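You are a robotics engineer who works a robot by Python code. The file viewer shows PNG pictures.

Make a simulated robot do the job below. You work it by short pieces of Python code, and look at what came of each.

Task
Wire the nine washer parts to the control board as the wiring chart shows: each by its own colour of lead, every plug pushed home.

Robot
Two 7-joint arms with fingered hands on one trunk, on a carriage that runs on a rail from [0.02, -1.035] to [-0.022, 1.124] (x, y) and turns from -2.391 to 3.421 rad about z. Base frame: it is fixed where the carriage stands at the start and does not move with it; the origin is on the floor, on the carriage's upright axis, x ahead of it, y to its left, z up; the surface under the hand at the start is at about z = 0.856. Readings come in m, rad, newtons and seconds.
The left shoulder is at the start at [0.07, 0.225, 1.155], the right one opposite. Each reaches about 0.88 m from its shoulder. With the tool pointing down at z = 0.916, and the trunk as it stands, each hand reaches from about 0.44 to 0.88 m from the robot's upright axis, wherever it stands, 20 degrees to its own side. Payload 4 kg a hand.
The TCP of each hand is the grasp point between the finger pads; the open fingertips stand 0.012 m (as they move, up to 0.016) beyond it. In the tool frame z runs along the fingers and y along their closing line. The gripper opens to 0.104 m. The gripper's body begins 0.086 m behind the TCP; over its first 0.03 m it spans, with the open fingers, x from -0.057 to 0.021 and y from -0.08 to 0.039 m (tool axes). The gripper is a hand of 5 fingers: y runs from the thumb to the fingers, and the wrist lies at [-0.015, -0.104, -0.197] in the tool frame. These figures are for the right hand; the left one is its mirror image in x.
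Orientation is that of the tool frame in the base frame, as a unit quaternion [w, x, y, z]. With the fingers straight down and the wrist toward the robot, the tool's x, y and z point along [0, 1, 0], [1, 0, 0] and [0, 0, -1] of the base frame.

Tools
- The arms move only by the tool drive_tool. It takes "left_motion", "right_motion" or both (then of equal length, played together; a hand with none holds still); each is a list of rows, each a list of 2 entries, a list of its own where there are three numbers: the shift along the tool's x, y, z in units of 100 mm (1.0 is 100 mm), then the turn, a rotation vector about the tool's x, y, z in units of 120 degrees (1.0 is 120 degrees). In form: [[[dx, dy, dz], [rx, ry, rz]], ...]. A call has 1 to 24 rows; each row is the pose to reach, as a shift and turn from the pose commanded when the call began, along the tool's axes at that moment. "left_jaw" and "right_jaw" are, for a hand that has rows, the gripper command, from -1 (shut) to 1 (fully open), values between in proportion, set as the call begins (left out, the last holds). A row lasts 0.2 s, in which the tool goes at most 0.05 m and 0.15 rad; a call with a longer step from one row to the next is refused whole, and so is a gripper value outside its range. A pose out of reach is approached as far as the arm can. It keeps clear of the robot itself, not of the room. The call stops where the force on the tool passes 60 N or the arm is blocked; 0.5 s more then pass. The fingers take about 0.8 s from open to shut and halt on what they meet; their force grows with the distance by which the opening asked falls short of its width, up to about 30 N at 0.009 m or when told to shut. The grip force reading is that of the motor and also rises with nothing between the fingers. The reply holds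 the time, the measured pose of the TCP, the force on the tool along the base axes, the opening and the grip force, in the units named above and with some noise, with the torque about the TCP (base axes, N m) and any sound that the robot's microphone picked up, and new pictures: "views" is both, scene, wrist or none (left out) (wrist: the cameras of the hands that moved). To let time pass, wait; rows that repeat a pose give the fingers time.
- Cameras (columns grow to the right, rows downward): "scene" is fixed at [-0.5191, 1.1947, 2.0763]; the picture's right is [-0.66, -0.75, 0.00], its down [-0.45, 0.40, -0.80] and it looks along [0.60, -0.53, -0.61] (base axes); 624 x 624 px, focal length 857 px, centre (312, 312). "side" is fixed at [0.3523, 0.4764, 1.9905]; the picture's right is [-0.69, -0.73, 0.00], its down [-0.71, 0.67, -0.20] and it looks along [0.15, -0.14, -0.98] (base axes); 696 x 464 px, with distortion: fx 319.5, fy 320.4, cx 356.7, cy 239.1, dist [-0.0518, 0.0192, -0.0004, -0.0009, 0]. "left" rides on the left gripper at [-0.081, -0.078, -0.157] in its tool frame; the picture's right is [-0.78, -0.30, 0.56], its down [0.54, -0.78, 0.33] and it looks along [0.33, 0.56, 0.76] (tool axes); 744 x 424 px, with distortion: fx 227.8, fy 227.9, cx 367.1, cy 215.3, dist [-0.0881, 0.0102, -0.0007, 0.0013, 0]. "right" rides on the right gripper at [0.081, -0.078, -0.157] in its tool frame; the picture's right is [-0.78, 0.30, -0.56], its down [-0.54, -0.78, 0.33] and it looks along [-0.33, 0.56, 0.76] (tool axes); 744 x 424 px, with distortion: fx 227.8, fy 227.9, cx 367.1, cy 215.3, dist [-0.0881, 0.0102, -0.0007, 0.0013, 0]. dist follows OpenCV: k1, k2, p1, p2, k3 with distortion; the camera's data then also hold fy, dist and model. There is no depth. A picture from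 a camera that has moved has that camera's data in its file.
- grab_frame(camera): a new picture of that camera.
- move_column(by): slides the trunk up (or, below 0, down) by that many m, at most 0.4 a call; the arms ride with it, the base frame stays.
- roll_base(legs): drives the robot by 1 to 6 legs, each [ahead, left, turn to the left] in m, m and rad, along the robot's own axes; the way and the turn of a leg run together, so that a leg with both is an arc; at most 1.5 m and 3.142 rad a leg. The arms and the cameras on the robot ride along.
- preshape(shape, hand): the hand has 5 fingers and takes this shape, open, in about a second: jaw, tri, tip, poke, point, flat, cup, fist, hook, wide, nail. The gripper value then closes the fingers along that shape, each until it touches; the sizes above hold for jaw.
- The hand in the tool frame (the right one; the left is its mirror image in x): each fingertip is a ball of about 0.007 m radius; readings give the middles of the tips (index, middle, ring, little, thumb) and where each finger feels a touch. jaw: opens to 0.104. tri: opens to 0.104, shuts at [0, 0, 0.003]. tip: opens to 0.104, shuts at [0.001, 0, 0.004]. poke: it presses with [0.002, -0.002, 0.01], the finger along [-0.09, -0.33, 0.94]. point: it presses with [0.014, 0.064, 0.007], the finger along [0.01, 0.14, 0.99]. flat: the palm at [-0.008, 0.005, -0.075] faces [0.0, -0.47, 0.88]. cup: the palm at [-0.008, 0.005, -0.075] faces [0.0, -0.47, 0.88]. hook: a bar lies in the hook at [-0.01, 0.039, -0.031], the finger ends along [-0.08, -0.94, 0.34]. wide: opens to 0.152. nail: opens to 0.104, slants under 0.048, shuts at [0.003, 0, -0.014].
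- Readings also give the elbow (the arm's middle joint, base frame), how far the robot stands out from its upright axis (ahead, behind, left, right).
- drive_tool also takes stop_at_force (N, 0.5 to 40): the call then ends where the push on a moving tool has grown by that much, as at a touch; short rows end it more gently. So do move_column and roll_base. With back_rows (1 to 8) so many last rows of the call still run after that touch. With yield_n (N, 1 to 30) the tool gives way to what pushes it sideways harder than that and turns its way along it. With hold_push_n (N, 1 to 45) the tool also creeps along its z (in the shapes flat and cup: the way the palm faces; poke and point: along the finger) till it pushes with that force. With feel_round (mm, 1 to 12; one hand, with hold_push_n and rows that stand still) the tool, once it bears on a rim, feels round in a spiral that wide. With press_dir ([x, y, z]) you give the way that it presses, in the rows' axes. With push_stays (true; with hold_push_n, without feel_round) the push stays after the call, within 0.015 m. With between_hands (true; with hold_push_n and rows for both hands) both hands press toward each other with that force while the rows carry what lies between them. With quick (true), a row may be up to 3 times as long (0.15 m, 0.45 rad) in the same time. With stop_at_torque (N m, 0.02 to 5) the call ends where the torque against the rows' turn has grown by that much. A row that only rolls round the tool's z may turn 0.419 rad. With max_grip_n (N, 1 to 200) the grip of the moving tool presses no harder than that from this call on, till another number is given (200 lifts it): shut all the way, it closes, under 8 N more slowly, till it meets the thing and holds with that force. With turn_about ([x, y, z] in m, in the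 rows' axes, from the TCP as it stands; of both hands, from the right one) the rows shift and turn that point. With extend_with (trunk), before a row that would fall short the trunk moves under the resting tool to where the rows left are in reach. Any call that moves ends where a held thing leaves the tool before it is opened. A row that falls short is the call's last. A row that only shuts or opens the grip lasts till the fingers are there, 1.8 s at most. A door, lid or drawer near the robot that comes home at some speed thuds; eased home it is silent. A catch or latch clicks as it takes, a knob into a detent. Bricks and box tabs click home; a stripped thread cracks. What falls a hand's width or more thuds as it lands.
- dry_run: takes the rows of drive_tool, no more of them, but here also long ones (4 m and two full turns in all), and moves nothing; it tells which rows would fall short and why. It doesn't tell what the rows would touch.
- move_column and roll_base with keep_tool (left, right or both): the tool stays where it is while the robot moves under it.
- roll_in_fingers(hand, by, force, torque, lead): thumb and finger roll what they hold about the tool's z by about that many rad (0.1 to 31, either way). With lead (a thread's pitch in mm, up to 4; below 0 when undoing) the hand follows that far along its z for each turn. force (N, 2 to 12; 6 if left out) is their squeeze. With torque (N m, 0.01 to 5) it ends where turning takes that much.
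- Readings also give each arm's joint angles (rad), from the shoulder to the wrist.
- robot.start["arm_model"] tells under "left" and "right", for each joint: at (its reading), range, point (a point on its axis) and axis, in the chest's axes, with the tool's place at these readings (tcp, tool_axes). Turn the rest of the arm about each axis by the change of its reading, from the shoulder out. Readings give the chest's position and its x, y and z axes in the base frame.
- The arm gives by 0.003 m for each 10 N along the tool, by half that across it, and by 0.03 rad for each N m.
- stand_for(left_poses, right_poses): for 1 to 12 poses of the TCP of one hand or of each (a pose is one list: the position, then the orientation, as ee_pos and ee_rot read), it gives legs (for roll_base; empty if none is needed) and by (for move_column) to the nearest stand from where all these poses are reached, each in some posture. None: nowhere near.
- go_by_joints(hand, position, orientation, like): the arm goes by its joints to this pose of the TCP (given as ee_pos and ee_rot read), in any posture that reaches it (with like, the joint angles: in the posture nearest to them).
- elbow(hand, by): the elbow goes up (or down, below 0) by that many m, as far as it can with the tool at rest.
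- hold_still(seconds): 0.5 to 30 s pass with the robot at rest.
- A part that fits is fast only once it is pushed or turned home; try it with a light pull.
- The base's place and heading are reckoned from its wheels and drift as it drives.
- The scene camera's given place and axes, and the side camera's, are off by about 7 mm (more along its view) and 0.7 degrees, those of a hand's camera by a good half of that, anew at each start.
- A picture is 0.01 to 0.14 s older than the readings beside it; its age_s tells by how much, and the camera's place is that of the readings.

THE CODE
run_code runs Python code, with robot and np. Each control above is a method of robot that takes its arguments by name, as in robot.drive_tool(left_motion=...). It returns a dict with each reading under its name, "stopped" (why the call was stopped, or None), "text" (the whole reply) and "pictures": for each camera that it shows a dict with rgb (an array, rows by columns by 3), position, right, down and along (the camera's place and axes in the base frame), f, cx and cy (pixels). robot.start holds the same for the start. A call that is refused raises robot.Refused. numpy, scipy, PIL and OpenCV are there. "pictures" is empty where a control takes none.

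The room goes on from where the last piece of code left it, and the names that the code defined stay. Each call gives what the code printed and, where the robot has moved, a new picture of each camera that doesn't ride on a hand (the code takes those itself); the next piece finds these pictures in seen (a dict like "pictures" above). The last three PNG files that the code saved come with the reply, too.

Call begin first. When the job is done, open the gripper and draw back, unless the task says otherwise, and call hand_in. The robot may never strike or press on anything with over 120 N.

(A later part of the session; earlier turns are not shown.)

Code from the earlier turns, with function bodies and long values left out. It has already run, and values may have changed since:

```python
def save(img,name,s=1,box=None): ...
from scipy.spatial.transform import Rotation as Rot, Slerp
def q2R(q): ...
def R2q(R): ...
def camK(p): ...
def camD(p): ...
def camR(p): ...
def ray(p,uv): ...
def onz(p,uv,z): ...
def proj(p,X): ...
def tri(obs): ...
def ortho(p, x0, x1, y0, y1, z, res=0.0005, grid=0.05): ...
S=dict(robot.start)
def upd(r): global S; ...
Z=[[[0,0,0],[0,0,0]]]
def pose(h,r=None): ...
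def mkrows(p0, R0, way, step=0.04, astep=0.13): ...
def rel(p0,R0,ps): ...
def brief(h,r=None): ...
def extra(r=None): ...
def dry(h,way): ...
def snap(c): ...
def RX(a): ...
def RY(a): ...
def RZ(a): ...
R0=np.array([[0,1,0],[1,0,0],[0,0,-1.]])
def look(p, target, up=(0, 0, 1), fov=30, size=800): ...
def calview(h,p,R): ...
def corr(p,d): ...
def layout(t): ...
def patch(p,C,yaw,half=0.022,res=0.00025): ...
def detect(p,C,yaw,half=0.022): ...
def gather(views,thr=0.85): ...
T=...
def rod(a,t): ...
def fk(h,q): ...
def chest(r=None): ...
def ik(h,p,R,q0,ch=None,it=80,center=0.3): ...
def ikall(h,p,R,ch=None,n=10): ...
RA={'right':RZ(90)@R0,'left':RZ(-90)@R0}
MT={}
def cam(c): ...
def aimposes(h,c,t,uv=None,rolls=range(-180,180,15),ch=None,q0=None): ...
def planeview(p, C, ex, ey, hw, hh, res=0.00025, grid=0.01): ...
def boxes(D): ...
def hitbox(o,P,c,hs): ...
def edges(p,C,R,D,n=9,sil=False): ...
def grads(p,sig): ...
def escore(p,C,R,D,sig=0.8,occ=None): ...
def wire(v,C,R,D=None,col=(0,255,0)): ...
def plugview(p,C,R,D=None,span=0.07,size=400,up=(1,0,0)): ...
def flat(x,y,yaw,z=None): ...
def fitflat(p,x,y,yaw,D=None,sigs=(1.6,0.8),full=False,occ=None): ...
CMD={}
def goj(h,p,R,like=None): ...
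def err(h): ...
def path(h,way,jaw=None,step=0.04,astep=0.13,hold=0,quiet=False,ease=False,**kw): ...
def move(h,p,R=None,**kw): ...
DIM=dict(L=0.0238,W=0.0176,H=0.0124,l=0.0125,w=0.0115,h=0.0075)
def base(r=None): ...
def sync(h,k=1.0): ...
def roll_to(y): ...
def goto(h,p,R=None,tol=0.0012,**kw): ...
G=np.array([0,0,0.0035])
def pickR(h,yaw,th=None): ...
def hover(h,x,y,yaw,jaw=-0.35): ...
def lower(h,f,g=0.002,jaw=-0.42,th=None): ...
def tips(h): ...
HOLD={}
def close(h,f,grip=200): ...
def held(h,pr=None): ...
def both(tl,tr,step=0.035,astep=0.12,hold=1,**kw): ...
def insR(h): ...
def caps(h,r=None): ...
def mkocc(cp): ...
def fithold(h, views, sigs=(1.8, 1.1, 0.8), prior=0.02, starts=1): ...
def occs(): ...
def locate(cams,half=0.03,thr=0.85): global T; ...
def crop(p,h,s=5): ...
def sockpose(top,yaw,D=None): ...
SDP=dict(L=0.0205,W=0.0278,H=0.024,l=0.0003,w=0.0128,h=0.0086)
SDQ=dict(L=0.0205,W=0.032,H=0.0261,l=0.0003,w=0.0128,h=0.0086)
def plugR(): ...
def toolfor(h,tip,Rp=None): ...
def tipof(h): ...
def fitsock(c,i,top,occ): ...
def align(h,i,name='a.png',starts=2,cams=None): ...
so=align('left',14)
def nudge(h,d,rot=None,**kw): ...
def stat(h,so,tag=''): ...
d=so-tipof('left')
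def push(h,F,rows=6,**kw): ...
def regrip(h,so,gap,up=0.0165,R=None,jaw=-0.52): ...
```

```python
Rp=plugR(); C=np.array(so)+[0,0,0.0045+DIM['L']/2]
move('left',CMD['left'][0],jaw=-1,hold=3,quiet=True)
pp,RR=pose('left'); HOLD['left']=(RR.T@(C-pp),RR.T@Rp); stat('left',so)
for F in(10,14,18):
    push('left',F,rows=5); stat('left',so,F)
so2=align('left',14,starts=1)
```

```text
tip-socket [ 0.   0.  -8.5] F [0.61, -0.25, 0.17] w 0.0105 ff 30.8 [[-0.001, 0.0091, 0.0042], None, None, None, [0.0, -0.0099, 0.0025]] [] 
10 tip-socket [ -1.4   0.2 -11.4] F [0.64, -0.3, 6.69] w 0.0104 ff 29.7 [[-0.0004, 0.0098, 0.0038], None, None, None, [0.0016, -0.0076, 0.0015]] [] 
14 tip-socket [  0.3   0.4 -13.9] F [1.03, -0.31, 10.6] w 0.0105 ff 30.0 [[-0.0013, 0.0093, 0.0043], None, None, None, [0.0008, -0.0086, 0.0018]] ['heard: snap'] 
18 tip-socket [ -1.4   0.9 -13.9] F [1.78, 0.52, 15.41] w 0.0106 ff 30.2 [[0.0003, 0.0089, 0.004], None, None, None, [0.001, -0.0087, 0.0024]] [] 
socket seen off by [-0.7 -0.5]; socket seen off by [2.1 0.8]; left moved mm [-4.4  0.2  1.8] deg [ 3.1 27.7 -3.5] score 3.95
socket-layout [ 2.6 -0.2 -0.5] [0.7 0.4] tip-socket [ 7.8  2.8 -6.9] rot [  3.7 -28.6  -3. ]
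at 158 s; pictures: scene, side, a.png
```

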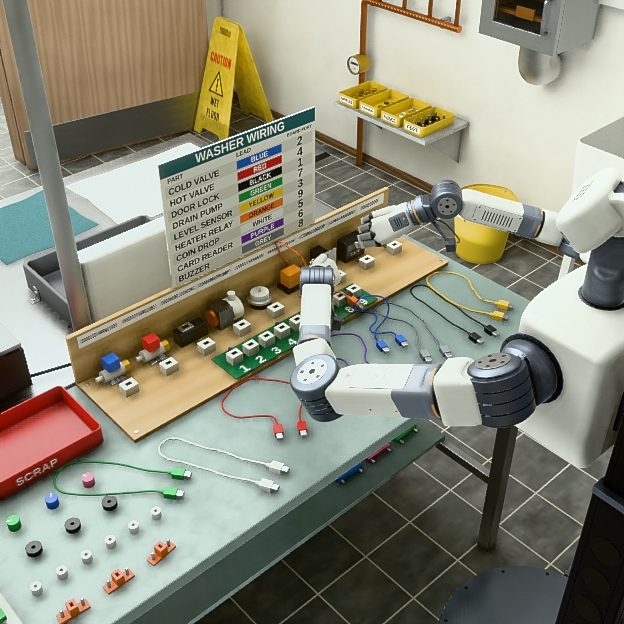

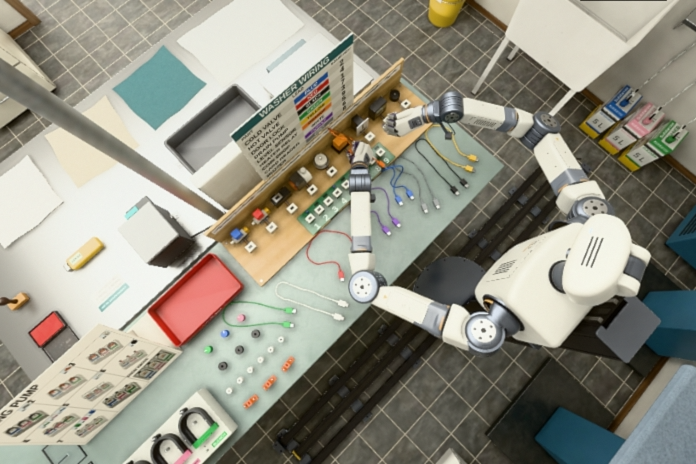

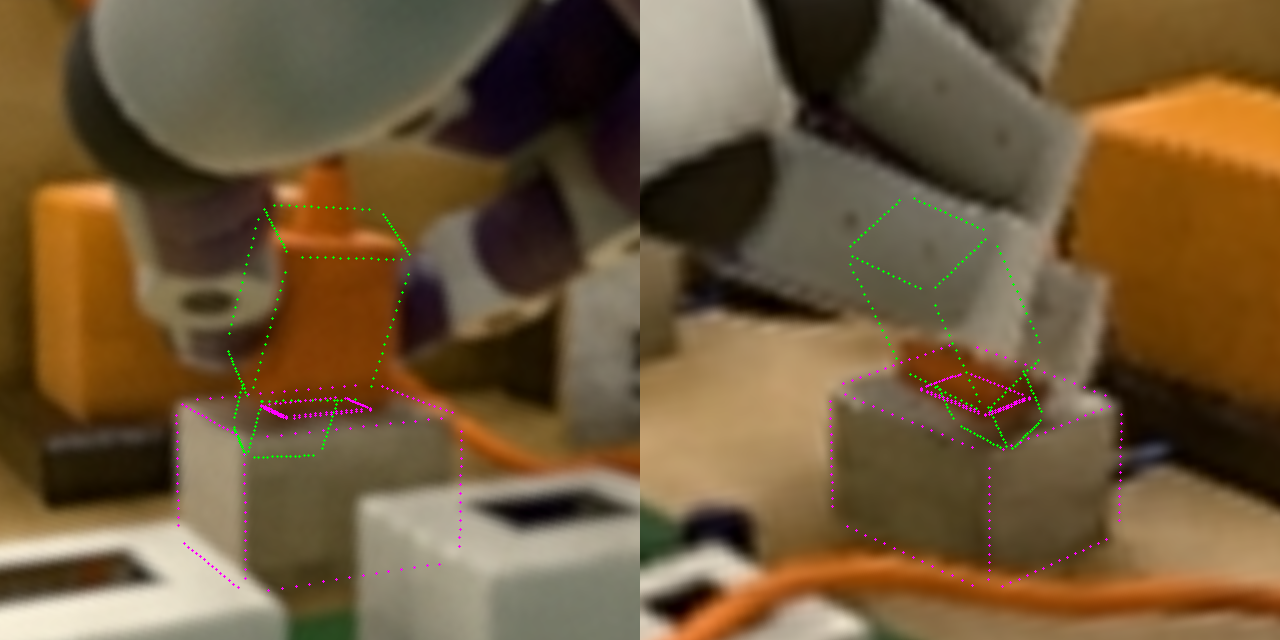

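```python
def tug(h,F=3.0):
    # ease off the push first, then pull lightly
    for k in range(8):
        upd(robot.hold_still(seconds=0.5)); fz=S[h+'_mean force'][2]
        if fz<1.5: break
        nudge(h,[0,0,min(0.003,fz*0.0002+0.0003)])
    z0=pose(h)[0][2]
    for k in range(8):
        nudge(h,[0,0,0.0007],hold=2); fz=S[h+'_mean force'][2]
        if fz<-F: break
    print('tug: force',fz,'rose mm',round((pose(h)[0][2]-z0)*1000,1),[l for l in S['text'].split('\n') if l.startswith('heard')])
    nudge(h,[0,0,-0.001])
    return fz<-F
tug('left')
move('left',CMD['left'][0],jaw=-0.45,hold=2,quiet=True); sync('left')
move('left',CMD['left'][0]+[-0.025,0,0.02],step=0.008,quiet=True)
cl=cam('left')
move('left',[0.60,0.16,1.02],quiet=True)
move('right',[0.62,-0.04,1.0],quiet=True)
both(([0.58,0.2,1.04],RY(-10)@RA['left']),([0.66,-0.03,1.0],RY(-10)@RA['right']))
c1,c2=cam('left'),cam('right')
save(np.hstack([look(cl,so+[0,0,0.01],fov=30,size=600)['rgb'],look(c1,[0.68,0.07,0.88],fov=30,size=600)['rgb'],look(c2,[0.68,0.07,0.88],fov=30,size=600)['rgb']]),'a.png')
save(np.vstack([c1['rgb'],c2['rgb']]),'b.png',1.5)
```

```text
SHORT [0.76   0.1041 0.9005] [0.7577 0.1039 0.9125]
tug: force -4.16 rose mm 2.1 []
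left t 179.8 pos [0.5792, 0.1998, 1.04] F [-0.3, -0.7, 0.1] M [0.04, -0.01, 0.0] w 0.0299 ff 0.2 stop None
right t 179.8 pos [0.6589, -0.0297, 1.0017] F [0.5, -1.1, -0.7] M [-0.04, -0.02, -0.03] w 0.0311 ff 0.2 stop None
at 180 s; pictures: scene, side, a.png, b.png
```

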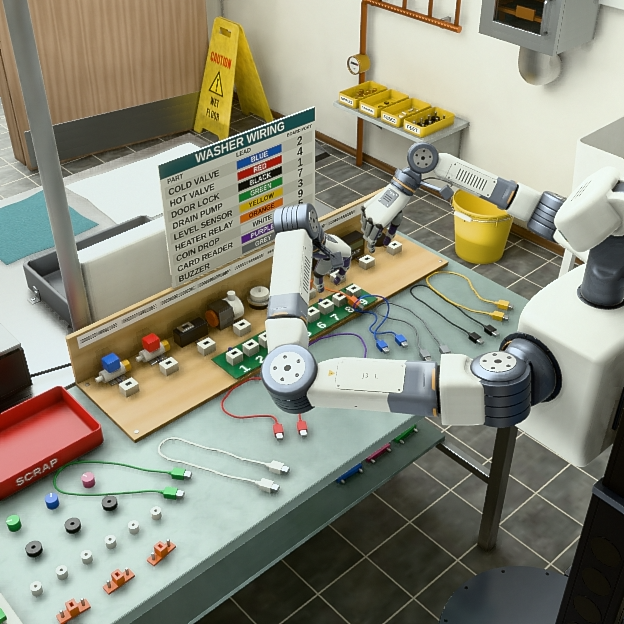

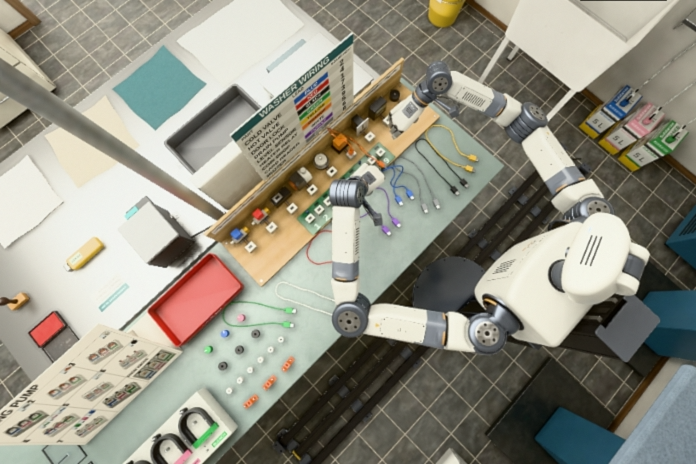

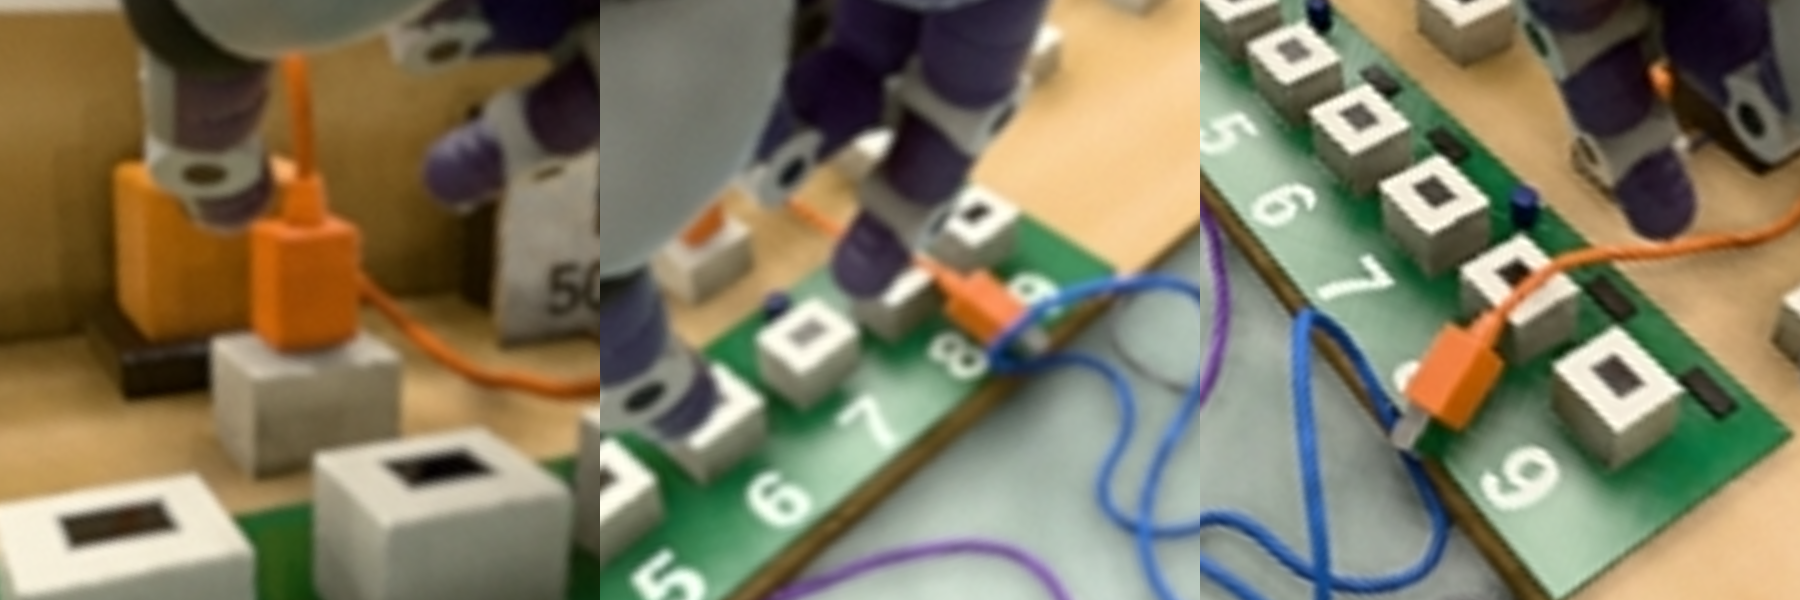

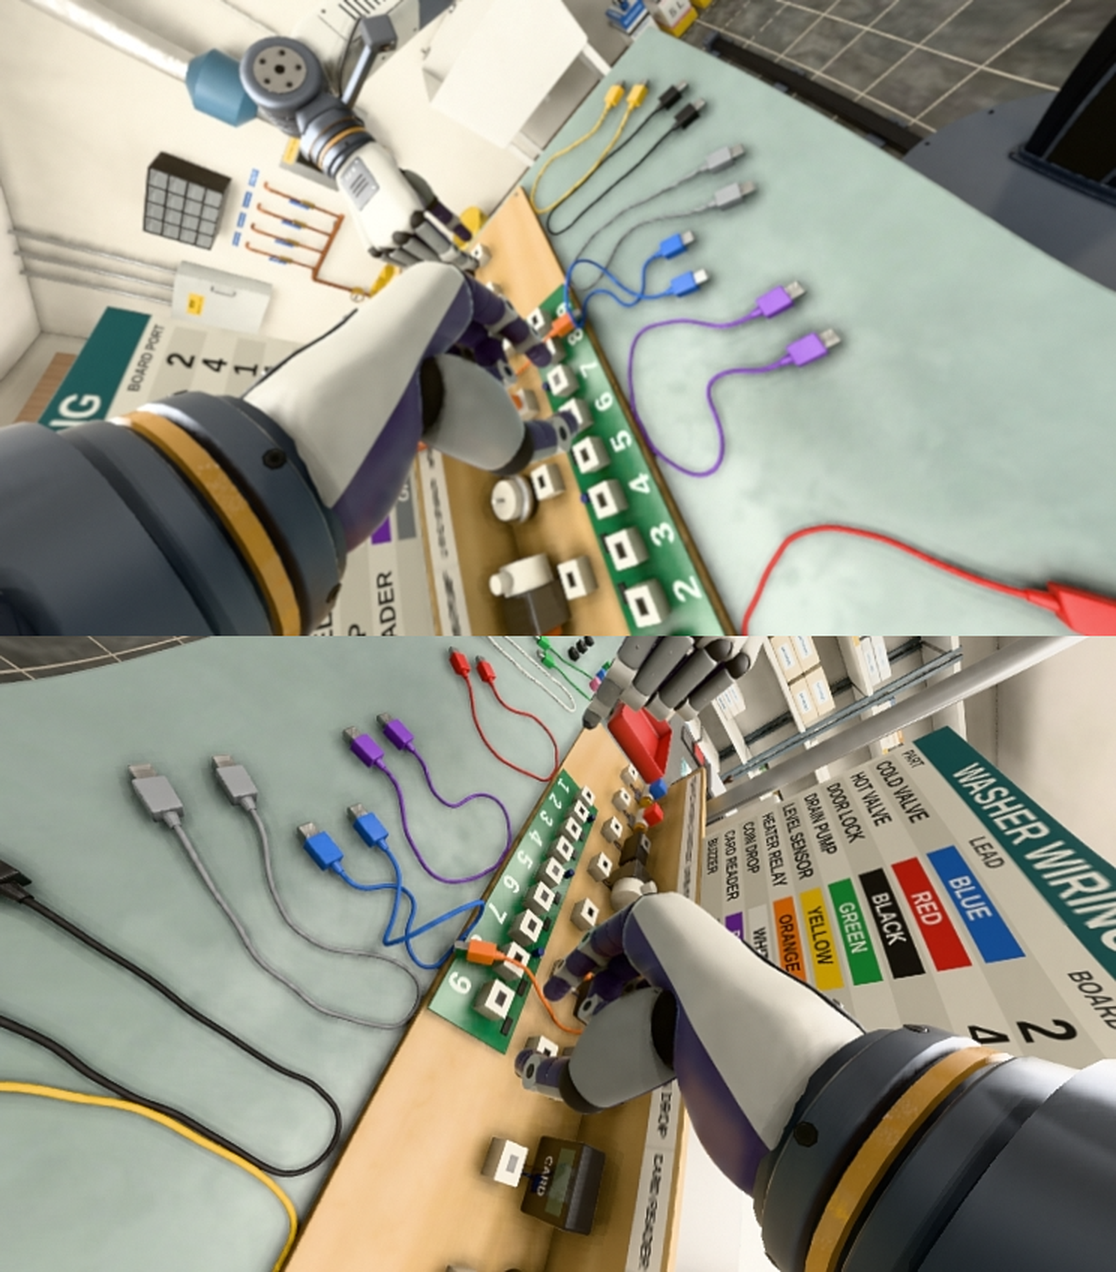

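```python
def fitfree(views,C,R,sigs=(1.8,1.1,0.8),starts=4,oc=None):
    HOLD['tmp']=(np.array(C),R); fithold('tmp',[(c,(np.zeros(3),np.eye(3)),oc) for c in views],sigs=sigs,starts=starts,prior=0.005); return HOLD['tmp']
def frame_from(rear,tip,upv=(0,0,1)):
    a=np.array(tip)-rear; a/=np.linalg.norm(a); w=np.cross(upv,a); w/=np.linalg.norm(w); return np.c_[a,w,np.cross(a,w)]
v1,v2=look(c1,[0.68,0.07,0.88],fov=30,size=600),look(c2,[0.68,0.07,0.88],fov=30,size=600)
rear,e1=tri([(v1,(355,285)),(v2,(275,338))]); tip,e2=tri([(v1,(440,342)),(v2,(203,440))]); print(rear,tip,e1,e2,np.linalg.norm(rear-tip))
R=frame_from(rear,tip); C,R=fitfree([c1,c2],rear+R[:,0]*0.012,R,oc=occs()); print(C,R)
save(np.hstack([plugview(c,C,R,size=600,span=0.08,up=(0,0,1)) for c in(c1,c2)]),'a.png')
```

```text
[0.6629 0.0568 0.8893] [0.6303 0.0464 0.8767] [3.7567953911659955, 4.862406957681461] [0.6443227986337746, 0.8534139074297044] 0.03655801250512257
tmp moved mm [ 1.4  1.5 -2.3] deg [-8.9  3.3 -5. ] score 6.11
[0.6522 0.0518 0.8825] [[-0.9     0.2767 -0.3368]
 [-0.1904 -0.9446 -0.2672]
 [-0.392  -0.1764  0.9029]]
at 180 s; pictures: a.png
```

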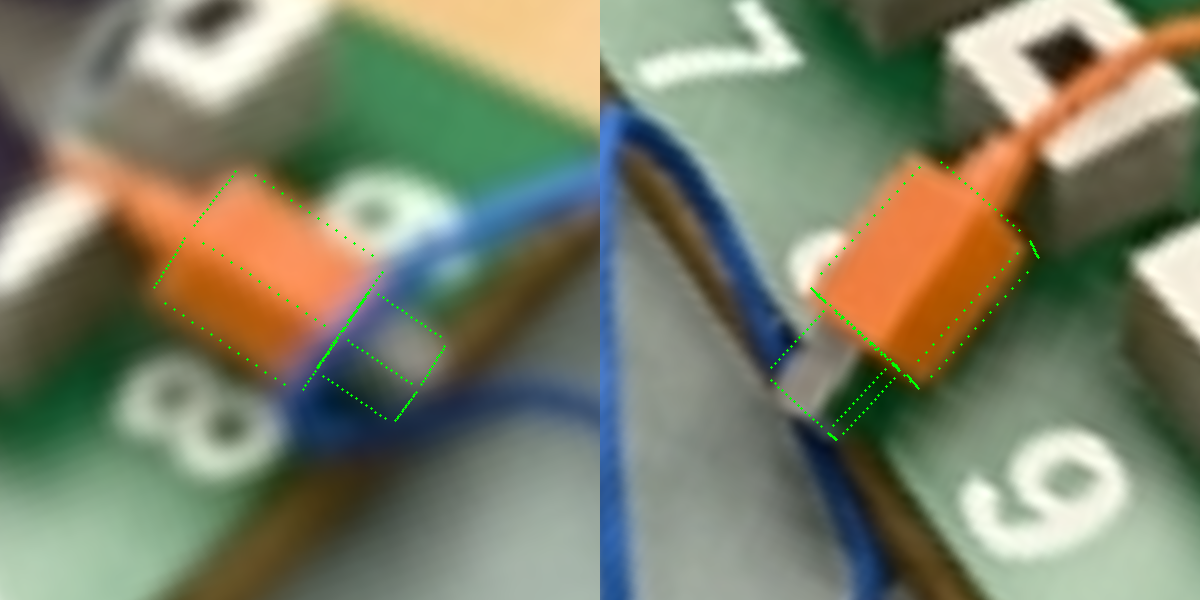

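```python
R=frame_from(rear,tip)@RX(90); C,R=fitfree([c1,c2],rear+R[:,0]*0.012+[0,0,-0.003],R,oc=occs()); print(C,R)
save(np.hstack([plugview(c,C,R,size=600,span=0.08,up=(0,0,1)) for c in(c1,c2)]),'a.png')
```

```text
tmp moved mm [ 0.5  0.5 -1.2] deg [ 6.7 -3.4 -4.1] score 6.14
[0.652  0.0521 0.8825] [[-0.8816 -0.4246 -0.2061]
 [-0.223  -0.0103  0.9748]
 [-0.416   0.9053 -0.0856]]
at 180 s; pictures: a.png
```

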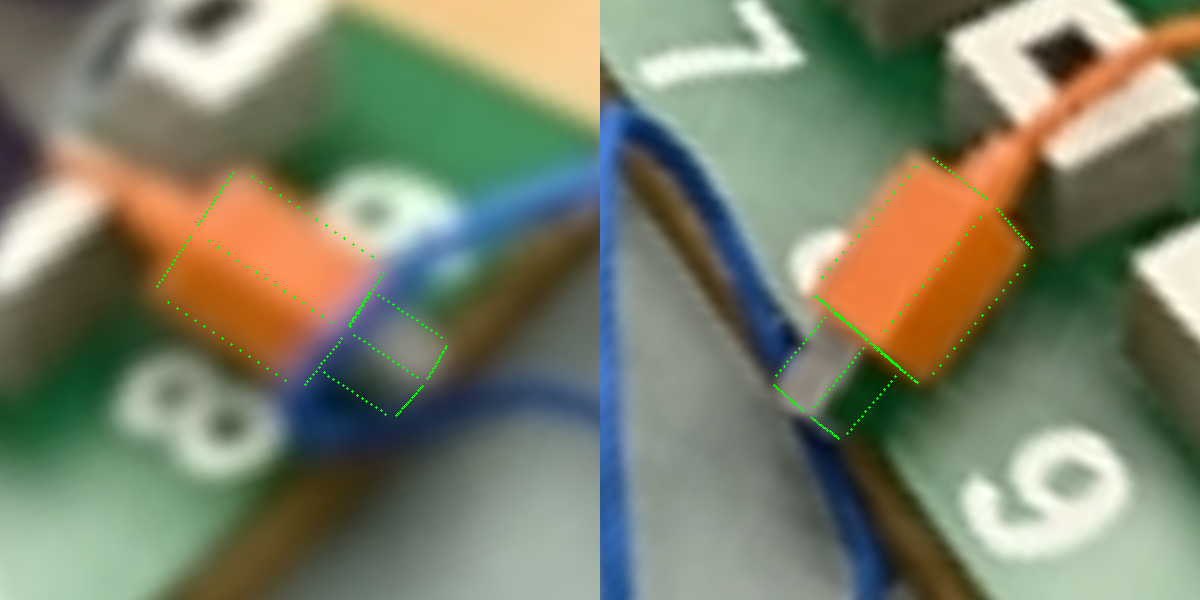

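```python
Co,Ro=C.copy(),R.copy()
a,w,t=Ro.T; phi=np.radians(44)
zt=np.cos(phi)*a-np.sin(phi)*w; Rt=np.c_[np.cross(t,zt),t,zt]; print(Rt)
pt=Co-a*0.004-Rt@G
print(dry('right',[(pt+[0,0,0.05],Rt),(pt,Rt)])['text'])
move('left',[0.56,0.22,1.02],RY(-10)@RA['left'],quiet=True)
goto('right',pt+[0.015,0,0.05],Rt,jaw=-0.48,tol=0.004)
c1,c2=cam('left'),cam('right')
Co,Ro=fitfree([c1,c2],Co,Ro,oc=occs(),starts=2); print(Co,Ro)
save(np.hstack([plugview(c,Co,Ro,size=700,span=0.12,up=(0,0,1)) for c in(c1,c2)]),'a.png')
```

```text
[[-0.9178 -0.2061 -0.3392]
 [-0.1623  0.9748 -0.1532]
 [ 0.3623 -0.0856 -0.9281]]
right hand would fall short: row 1, 2 (row 1: joint 4 at its end (1 is at the shoulder); short by 0.033 m and 0.175 rad; no clear posture reaches the last pose from here; it does with the tool turned by [0.105, -0.506, 0.052] rad about the base axes; with extend_with the robot looks for a place from which the rows are in reach)
right fingertips at the last pose, as now bent (base frame): [[0.65, 0.075, 0.882], [0.681, 0.058, 0.928], [0.7, 0.059, 0.931], [0.712, 0.059, 0.933], [0.66, 0.029, 0.887]]
SHORT [0.6671 0.0205 0.9634] [0.6717 0.0535 0.9374]
SHORT [0.666  0.0208 0.9621] [0.6717 0.0535 0.9374]
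SHORT [0.6661 0.0204 0.9621] [0.6717 0.0535 0.9374]
tmp moved mm [-0.5 -0.1  0.3] deg [ 0.1  1.2 -3.3] score 6.04
[0.6524 0.0525 0.8826] [[-0.8516 -0.4745 -0.223 ]
 [-0.2421 -0.0215  0.97  ]
 [-0.465   0.88   -0.0966]]
at 183 s; pictures: scene, side, a.png
```

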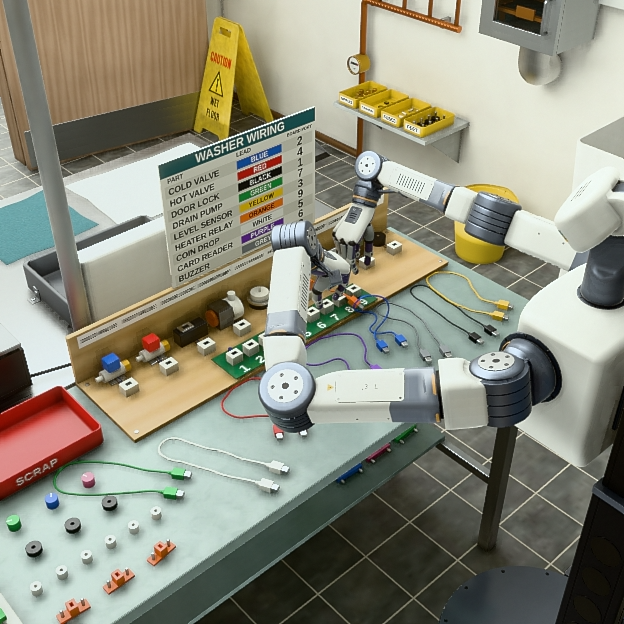

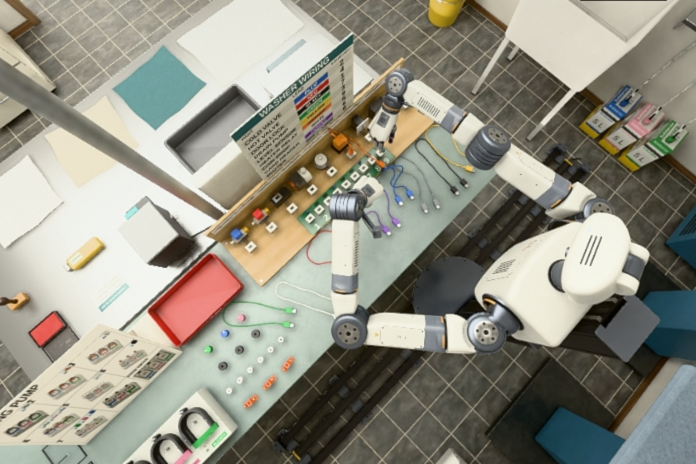

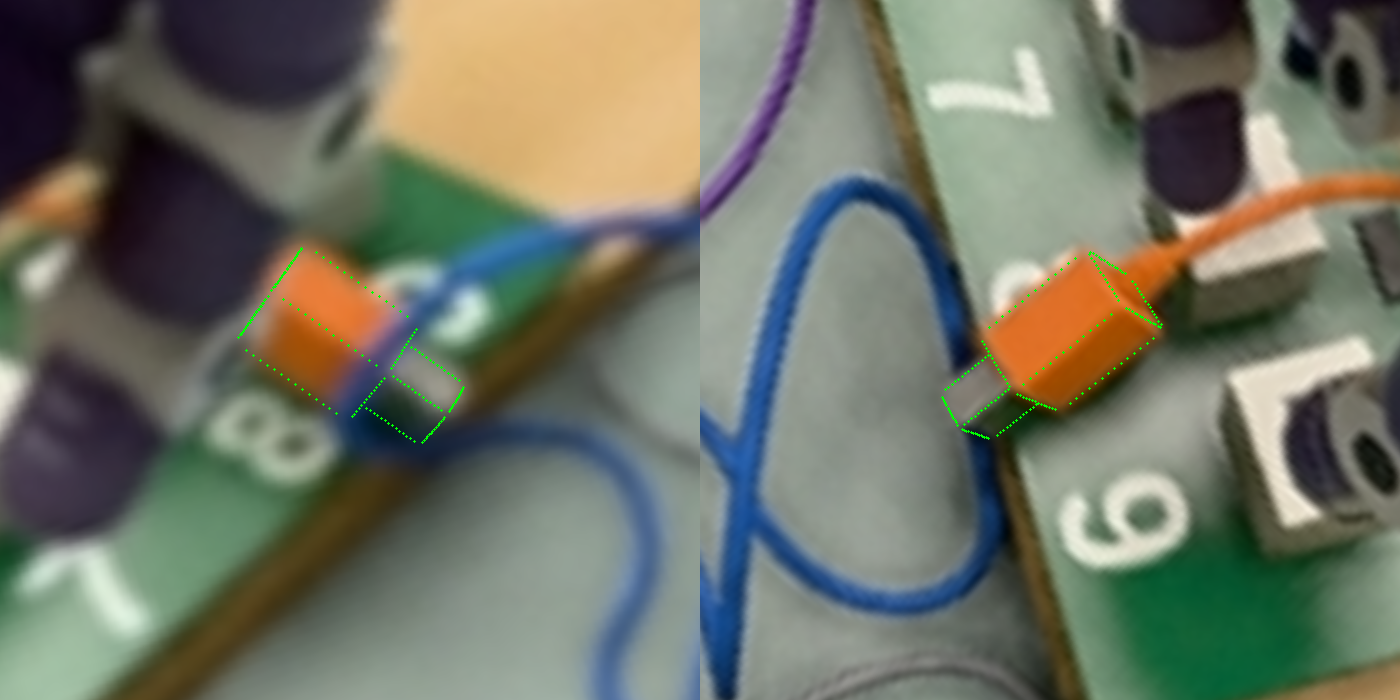

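```python
def chest_at(y,hd,z=1.15): return np.array([-0.0195*y,y,z]),RZ(hd)
Ri=RZ(np.degrees(T[3]))@RX(-44)@R0; pi=layout(T)[8]+[0,0,0.02]
for y,hd in[(0.07,20),(0.07,30),(0.0,30),(0.15,25)]:
    q,e,mg,P=ik('right',pt,Rt,S['right_joint angles'],chest_at(y,hd)); q2,e2,mg2,P2=ik('right',pi,Ri,q,chest_at(y,hd)); print(y,hd,q.round(1),round(e,3),round(mg,2),P[3],q2.round(1),round(e2,3),round(mg2,2),P2[3])
def roll_to(y,hd=None):
    b0=base(); dy=y-b0[1]; v=RZ(-np.degrees(b0[2]))@[-0.0195*dy,dy,0]
    legs=[]
    if abs(dy)>0.004: legs.append([float(v[0]),float(v[1]),0.0])
    if hd is not None and abs(np.radians(hd)-b0[2])>0.015: legs.append([0.,0.,float(np.radians(hd)-b0[2])])
    if not legs: return
    r=upd(robot.roll_base(legs=legs)); upd(robot.hold_still(seconds=0.5)); b1=base()
    for h in('left','right'): CMD[h]=pose(h)
    print('base',b1,r['stopped']); extra(r)
both(([0.5,0.2,1.10],RY(-10)@RA['left']),([0.55,-0.2,1.08],RY(-10)@RA['right']))
roll_to(base()[1],25)
```

```text
0.07 20 [ 1.8 -0.4 -1.3  0.   1.4 -1.9 -2.5] 0.62 0.0 [0.3647 0.1238 1.2387] [ 2.2  0.3 -2.6  1.6  1.5 -1.3 -3. ] 0.629 0.0 [ 0.4339 -0.0918  1.3225]
0.07 30 [ 1.8 -0.4 -1.4  0.   1.3 -2.  -2.8] 0.745 0.0 [0.3548 0.19   1.2146] [ 2.2  0.5 -2.6  1.7  1.4 -1.4 -3. ] 0.625 0.0 [ 0.4639 -0.1027  1.3246]
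0.0 30 [ 1.9 -0.4 -1.3  0.   1.4 -1.9 -2.6] 0.708 0.0 [0.3499 0.1161 1.2427] [ 2.2  0.4 -2.6  1.6  1.5 -1.4 -3. ] 0.605 0.0 [ 0.4678 -0.1128  1.3141]
0.15 25 [ 1.7 -0.4 -1.4  0.   1.3 -2.  -2.9] 0.739 0.0 [0.3648 0.2398 1.1996] [ 2.3  0.6 -2.6  1.7  1.3 -1.3 -3. ] 0.658 0.0 [ 0.4369 -0.0876  1.3313]
left t 186.1 pos [0.4985, 0.1995, 1.0977] F [0.5, 0.0, 0.9] M [0.01, -0.01, 0.01] w 0.0299 ff 0.1 stop None
right t 186.1 pos [0.547, -0.2026, 1.0819] F [0.6, -0.3, -0.5] M [0.0, -0.01, 0.0] w 0.0252 ff 0.0 stop None
base [-0.0034  0.0677  0.43  ] None
at 188 s; pictures: scene, side
```

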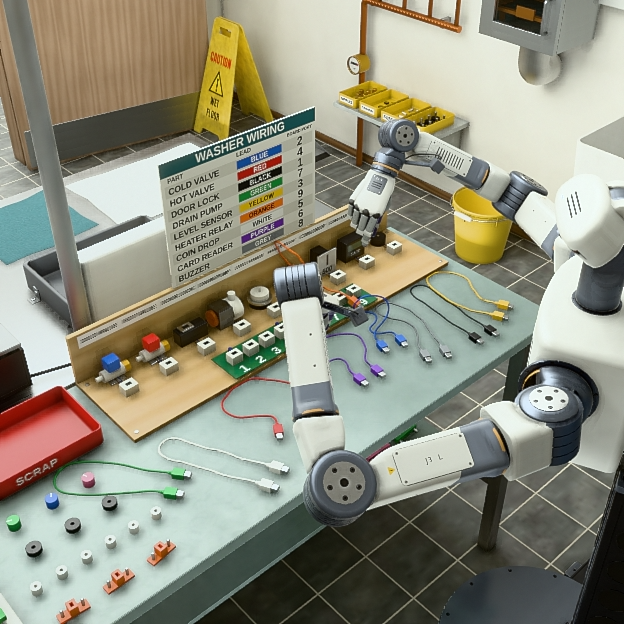

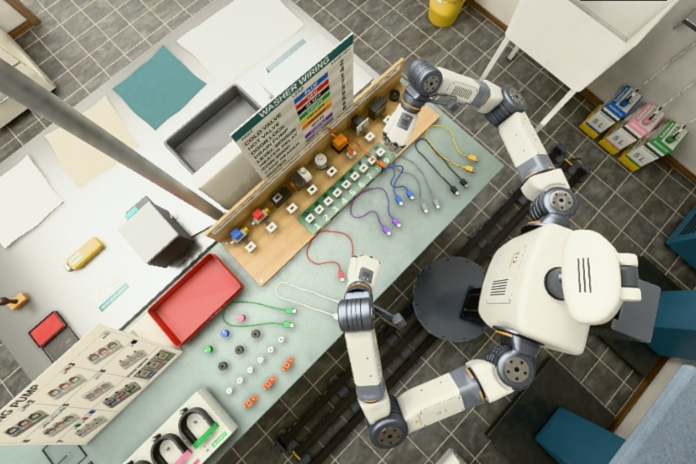

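```python
Tprev=T.copy()
c1,c2=cam('left'),cam('right'); locate([c1,c2],half=0.035)
def shiftpose(C,R,Ta,Tb):
    Q=RZ(np.degrees(Tb[3]-Ta[3])); return Q@(C-Ta[:3])+Tb[:3],Q@R
Co,Ro=shiftpose(Co,Ro,Tprev,T)
a,w,t=Ro.T; phi=np.radians(43)
zt=np.cos(phi)*a-np.sin(phi)*w; Rt=np.c_[np.cross(t,zt),t,zt]
pt=Co-a*0.004-Rt@G
print(dry('right',[(pt+[0,0,0.05],Rt),(pt,Rt),(pt+[0,0,0.06],Rt),(pi+[0,0,0.04],Ri),(pi,Ri)])['text'])
print(ik('right',pt,Rt,S['right_joint angles'])[:3])
```

```text
board [0.6833 0.2025 0.8894 0.0201] [(1, [6, 8, 15], [0.0, -0.0])]
every row is in reach
right fingertips at the last pose, as now bent (base frame): [[0.707, 0.021, 0.906], [0.681, 0.049, 0.949], [0.678, 0.043, 0.966], [0.676, 0.039, 0.979], [0.664, 0.021, 0.907]]
(array([ 1.2964,  0.7011, -1.2089,  0.9221,  1.9224, -1.6261, -1.0302]), np.float64(3.6907892461945737e-16), np.float64(0.3809946130641044))
at 188 s; pictures: scene, side
```

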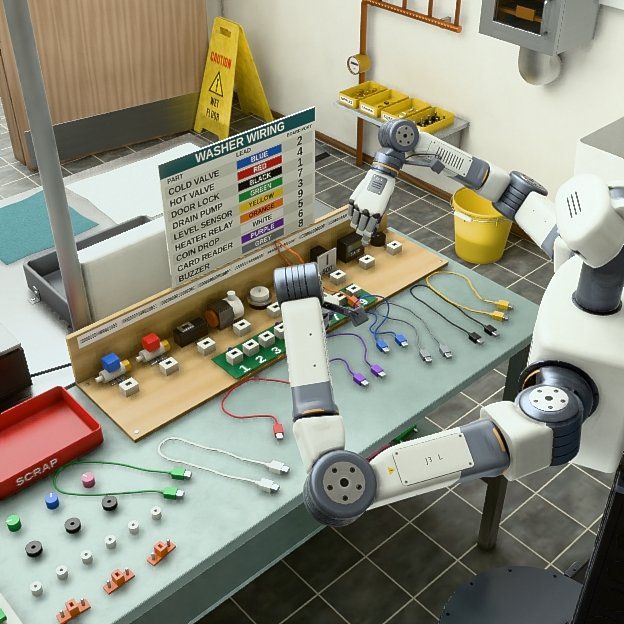

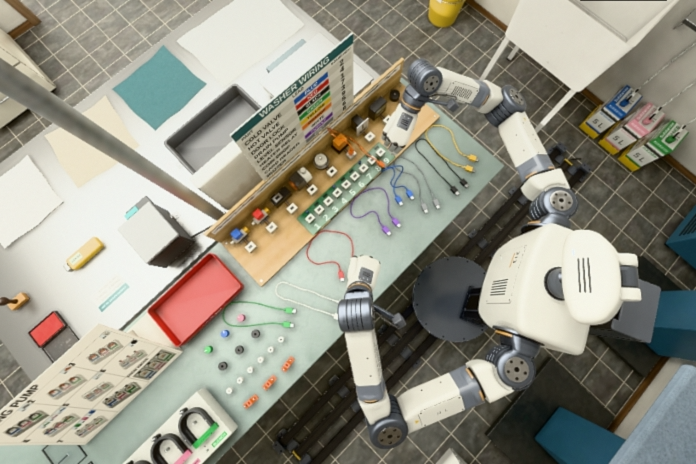

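```python
goto('left',[0.56,0.2,1.0],RY(-25)@RA['left'],tol=0.01)
goto('right',pt+[0.015,0,0.05],Rt,jaw=-0.48,tol=0.004)
c1,c2=cam('left'),cam('right')
Co,Ro=fitfree([c1,c2],Co,Ro,oc=occs(),starts=3); print(Co,Ro)
a,w,t=Ro.T
zt=np.cos(phi)*a-np.sin(phi)*w; Rt=np.c_[np.cross(t,zt),t,zt]
pt=Co-a*0.004-Rt@G
i1=np.hstack([plugview(c,Co,Ro,size=600,span=0.1,up=(0,0,1)) for c in(c1,c2)])
goto('right',pt+[0,0,0.025],Rt); move('right',pt,Rt,step=0.004,stop_at_force=3)
print(pose('right')[0]-pt)
c1,c2=cam('left'),cam('right')
save(np.vstack([i1,np.hstack([plugview(c,Co,Ro,size=600,span=0.1,up=(0,0,1)) for c in(c1,c2)])]),'a.png')
```

```text
tmp moved mm [0.1 1.  2.1] deg [ 1.4 -1.4  0.2] score 5.8
[0.6536 0.0536 0.8832] [[-0.8586 -0.4763 -0.1899]
 [-0.2176  0.0032  0.976 ]
 [-0.4642  0.8793 -0.1063]]
right t 196.7 pos [0.659, 0.0556, 0.8869] F [0.2, -0.3, -0.5] M [-0.01, -0.02, 0.02] w 0.0252 ff 0.0 stop None
[ 0.0009  0.0005 -0.0015]
at 197 s; pictures: scene, side, a.png
```

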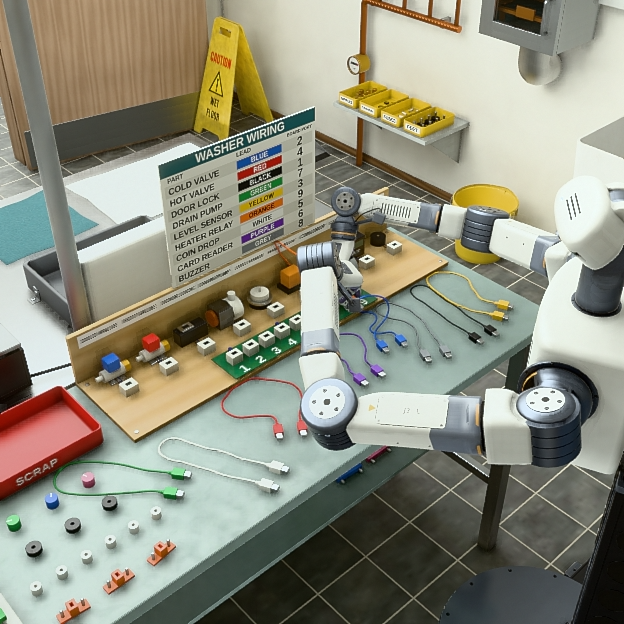

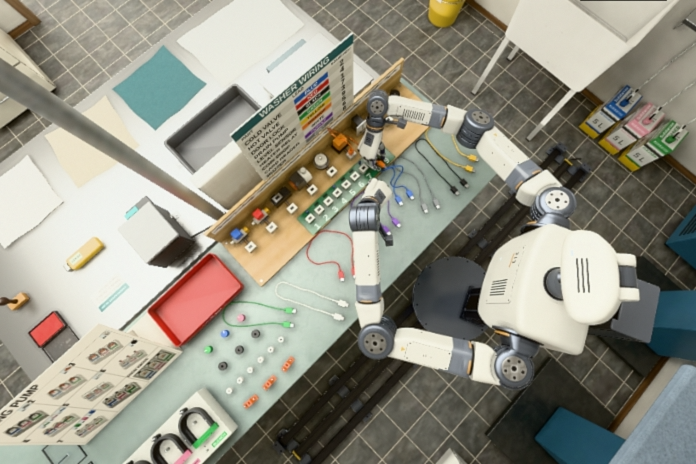

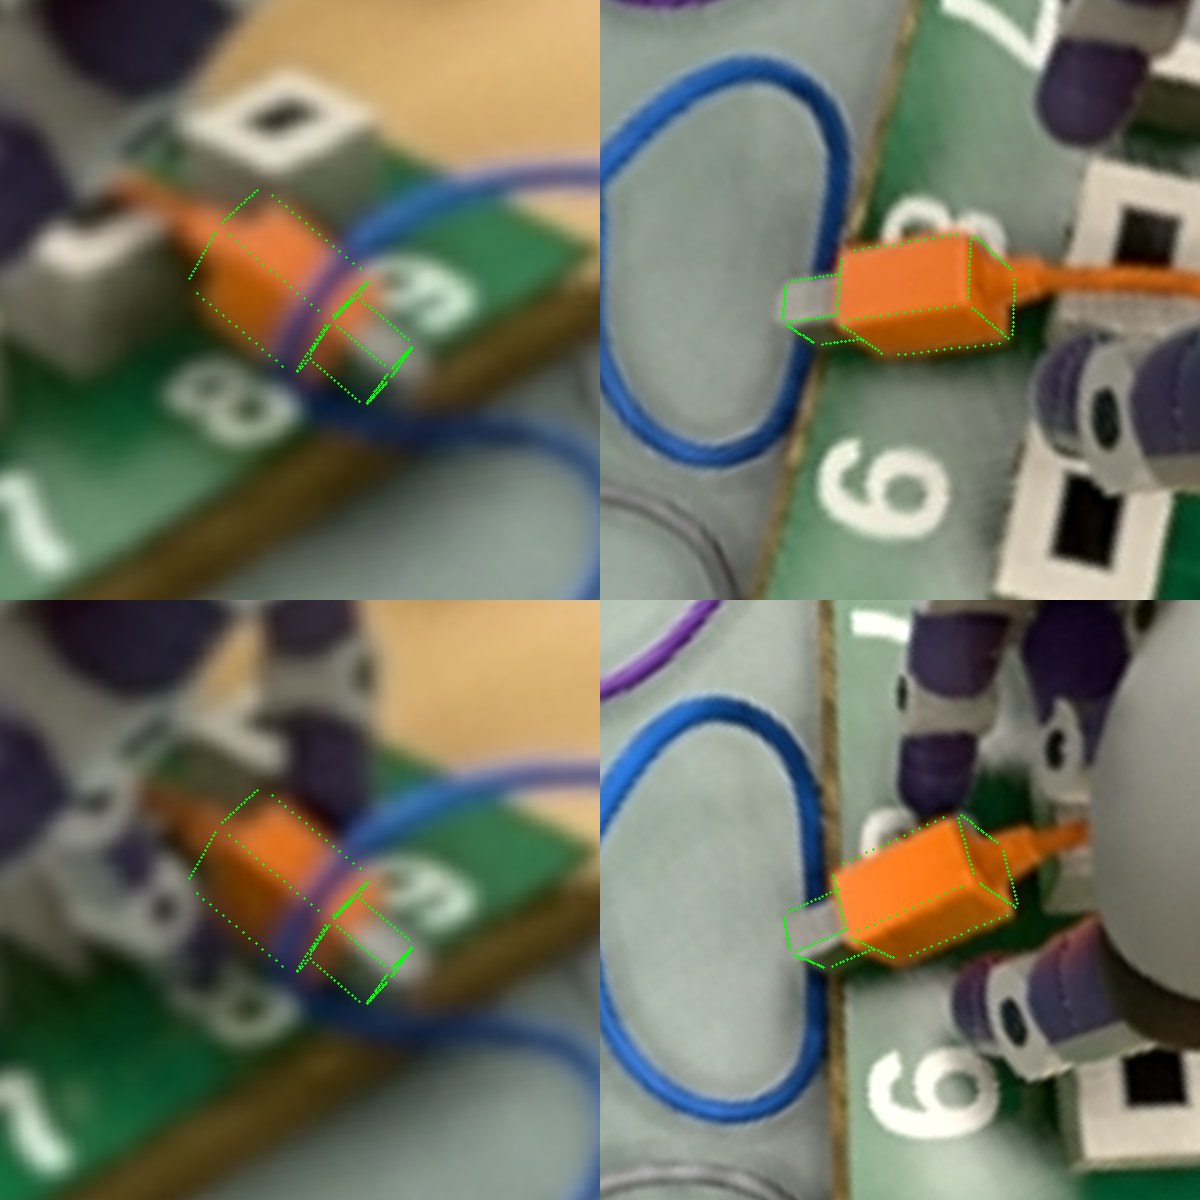

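```python
move('right',CMD['right'][0],jaw=-1,hold=3)
p,R=pose('right'); HOLD['right']=(R.T@(Co-p),R.T@Ro)
move('right',CMD['right'][0]+[0.005,0,0.05],step=0.01,hold=1)
move('right',[0.645,0.03,0.97],RY(-25)@CMD['right'][1],step=0.015,astep=0.08,hold=1)
c1,c2=cam('left'),cam('right'); oc=occs()
fithold('right',[(c,pose('right'),oc) for c in(c1,c2)],starts=3)
save(np.hstack([plugview(c,*held('right'),size=700,span=0.09,up=(0,0,1)) for c in(c1,c2)]),'a.png')
```

```text
right t 198.6 pos [0.6589, 0.0557, 0.8866] F [0.06, -0.03, -0.06] M [-0.01, -0.02, 0.02] w 0.0057 ff 29.9 stop None
   > right_touch: [[0.0001, 0.0066, 0.0043], -, -, -, [0.0, -0.0085, 0.0029]]
right t 200.3 pos [0.6619, 0.0543, 0.9374] F [0.2, 0.3, -0.8] M [-0.07, 0.01, 0.0] w 0.0057 ff 30.1 stop None
   > right_touch: [[0.0011, 0.0055, 0.0044], -, -, -, [0.0004, -0.0079, 0.0024]]
right t 202.1 pos [0.6459, 0.0326, 0.9691] F [-0.8, -0.3, 0.3] M [0.01, 0.01, 0.01] w 0.0057 ff 30.4 stop None
   > right_touch: [[0.0005, 0.0056, 0.0049], -, -, -, [0.0002, -0.0079, 0.0026]]
right moved mm [ 4.3 -1.7 -3.1] deg [1.5 5.4 5.3] score 5.9
at 202 s; pictures: scene, side, a.png
```

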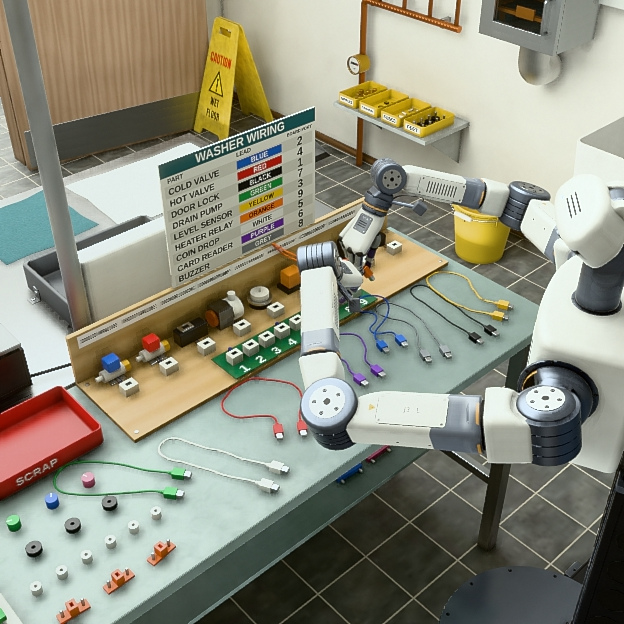

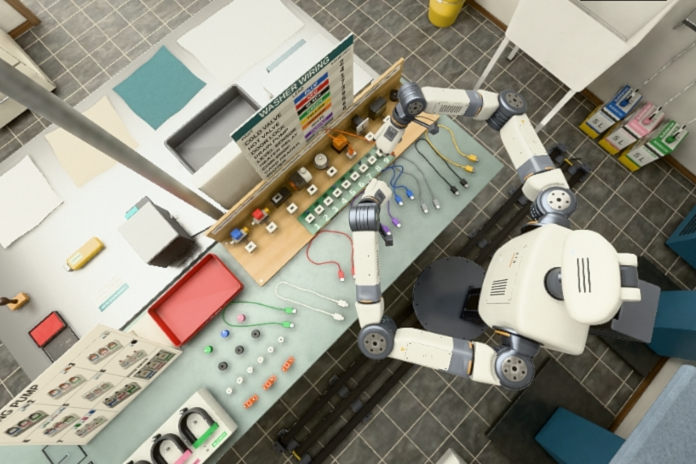

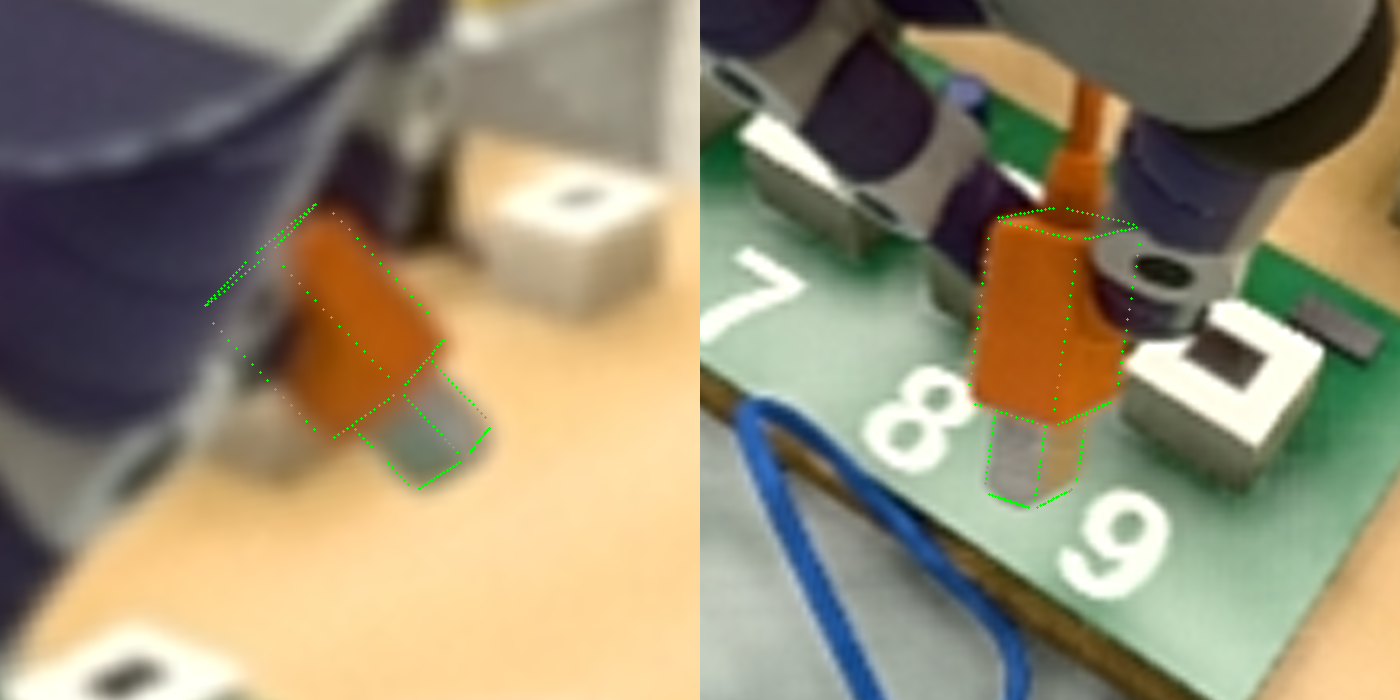

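```python
HOLD['right']=(HOLD['right'][0],HOLD['right'][1]@RX(180)); print(HOLD['right'])
X=layout(T)
p,R=toolfor('right',X[8]+[0,0,0.05]); print(p,R, 'cam',p+R@MT['right'][0])
print(dry('right',[(p,R),(p-[0,0,0.06],R)])['text'])
move('left',[0.42,0.42,1.10],RY(-10)@RA['left'],quiet=True)
goto('right',p,R,step=0.02,astep=0.09,tol=0.005)
p,R=toolfor('right',X[8]+[0,0,0.007]); goto('right',p,R,step=0.012); brief('right'); print(S['right_elbow'])
def align1(h,i,name='a.png'):
    c=cam(h); oc=mkocc(caps(h)); top=layout(T)[i]; D=SDP if i<9 else SDQ
    t,v=fitsock(c,i,top,oc); print('socket seen off by',v.round(1))
    fithold(h,[(c,pose(h),oc)],starts=2,prior=0.06)
    C,R=held(h); print('tip-socket',((tipof(h)-t)*1000).round(1),'rot',np.degrees(Rot.from_matrix(R@plugR().T).as_rotvec()).round(1))
    v=look(c,top+[0,0,0.012],(0,0,1),np.degrees(2*np.arctan(0.045/np.linalg.norm(top-c['position']))),640); raw=v['rgb']
    v['rgb']=wire(v,C,R); save(np.hstack([raw,wire(v,*sockpose(t,T[3],D),D,(255,0,255))]),name); return t
so=align1('right',8)
```

```text
(array([ 0.0058, -0.0038,  0.0094]), array([[ 0.7447, -0.6658, -0.0469],
       [-0.09  , -0.0305, -0.9955],
       [ 0.6613,  0.7455, -0.0826]]))
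[0.6895 0.0256 0.9752] [[ 0.0335  0.9947  0.0976]
 [ 0.6666  0.0506 -0.7437]
 [-0.7447  0.09   -0.6613]] cam [0.5983 0.1916 1.0118]
right hand would fall short: row 1, 2 (row 1: the arm would meet the other arm; short by 0.004 m and 0.14 rad; the last pose is in reach with the trunk moved by -0.1 m; with extend_with the robot looks for a place from which the rows are in reach)
right fingertips at the last pose, as now bent (base frame): [[0.7, 0.021, 0.913], [0.681, 0.062, 0.96], [0.678, 0.055, 0.978], [0.675, 0.05, 0.989], [0.678, 0.021, 0.913]]
right t 213.1 pos [0.6906, 0.0242, 0.9317] F [-0.9, -0.1, -0.7] M [-0.02, -0.03, 0.0] w 0.0002 ff 29.9 stop None
[0.493, -0.1557, 1.1037]
socket seen off by [ 2.1 -0.4]
right moved mm [ 4.3 -0.8 -1.3] deg [0.7 0.  3.6] score 2.09
tip-socket [ 4.3 -1.2  2.6] rot [-3.5 -0.2 -0.6]
at 213 s; pictures: scene, side, a.png
```

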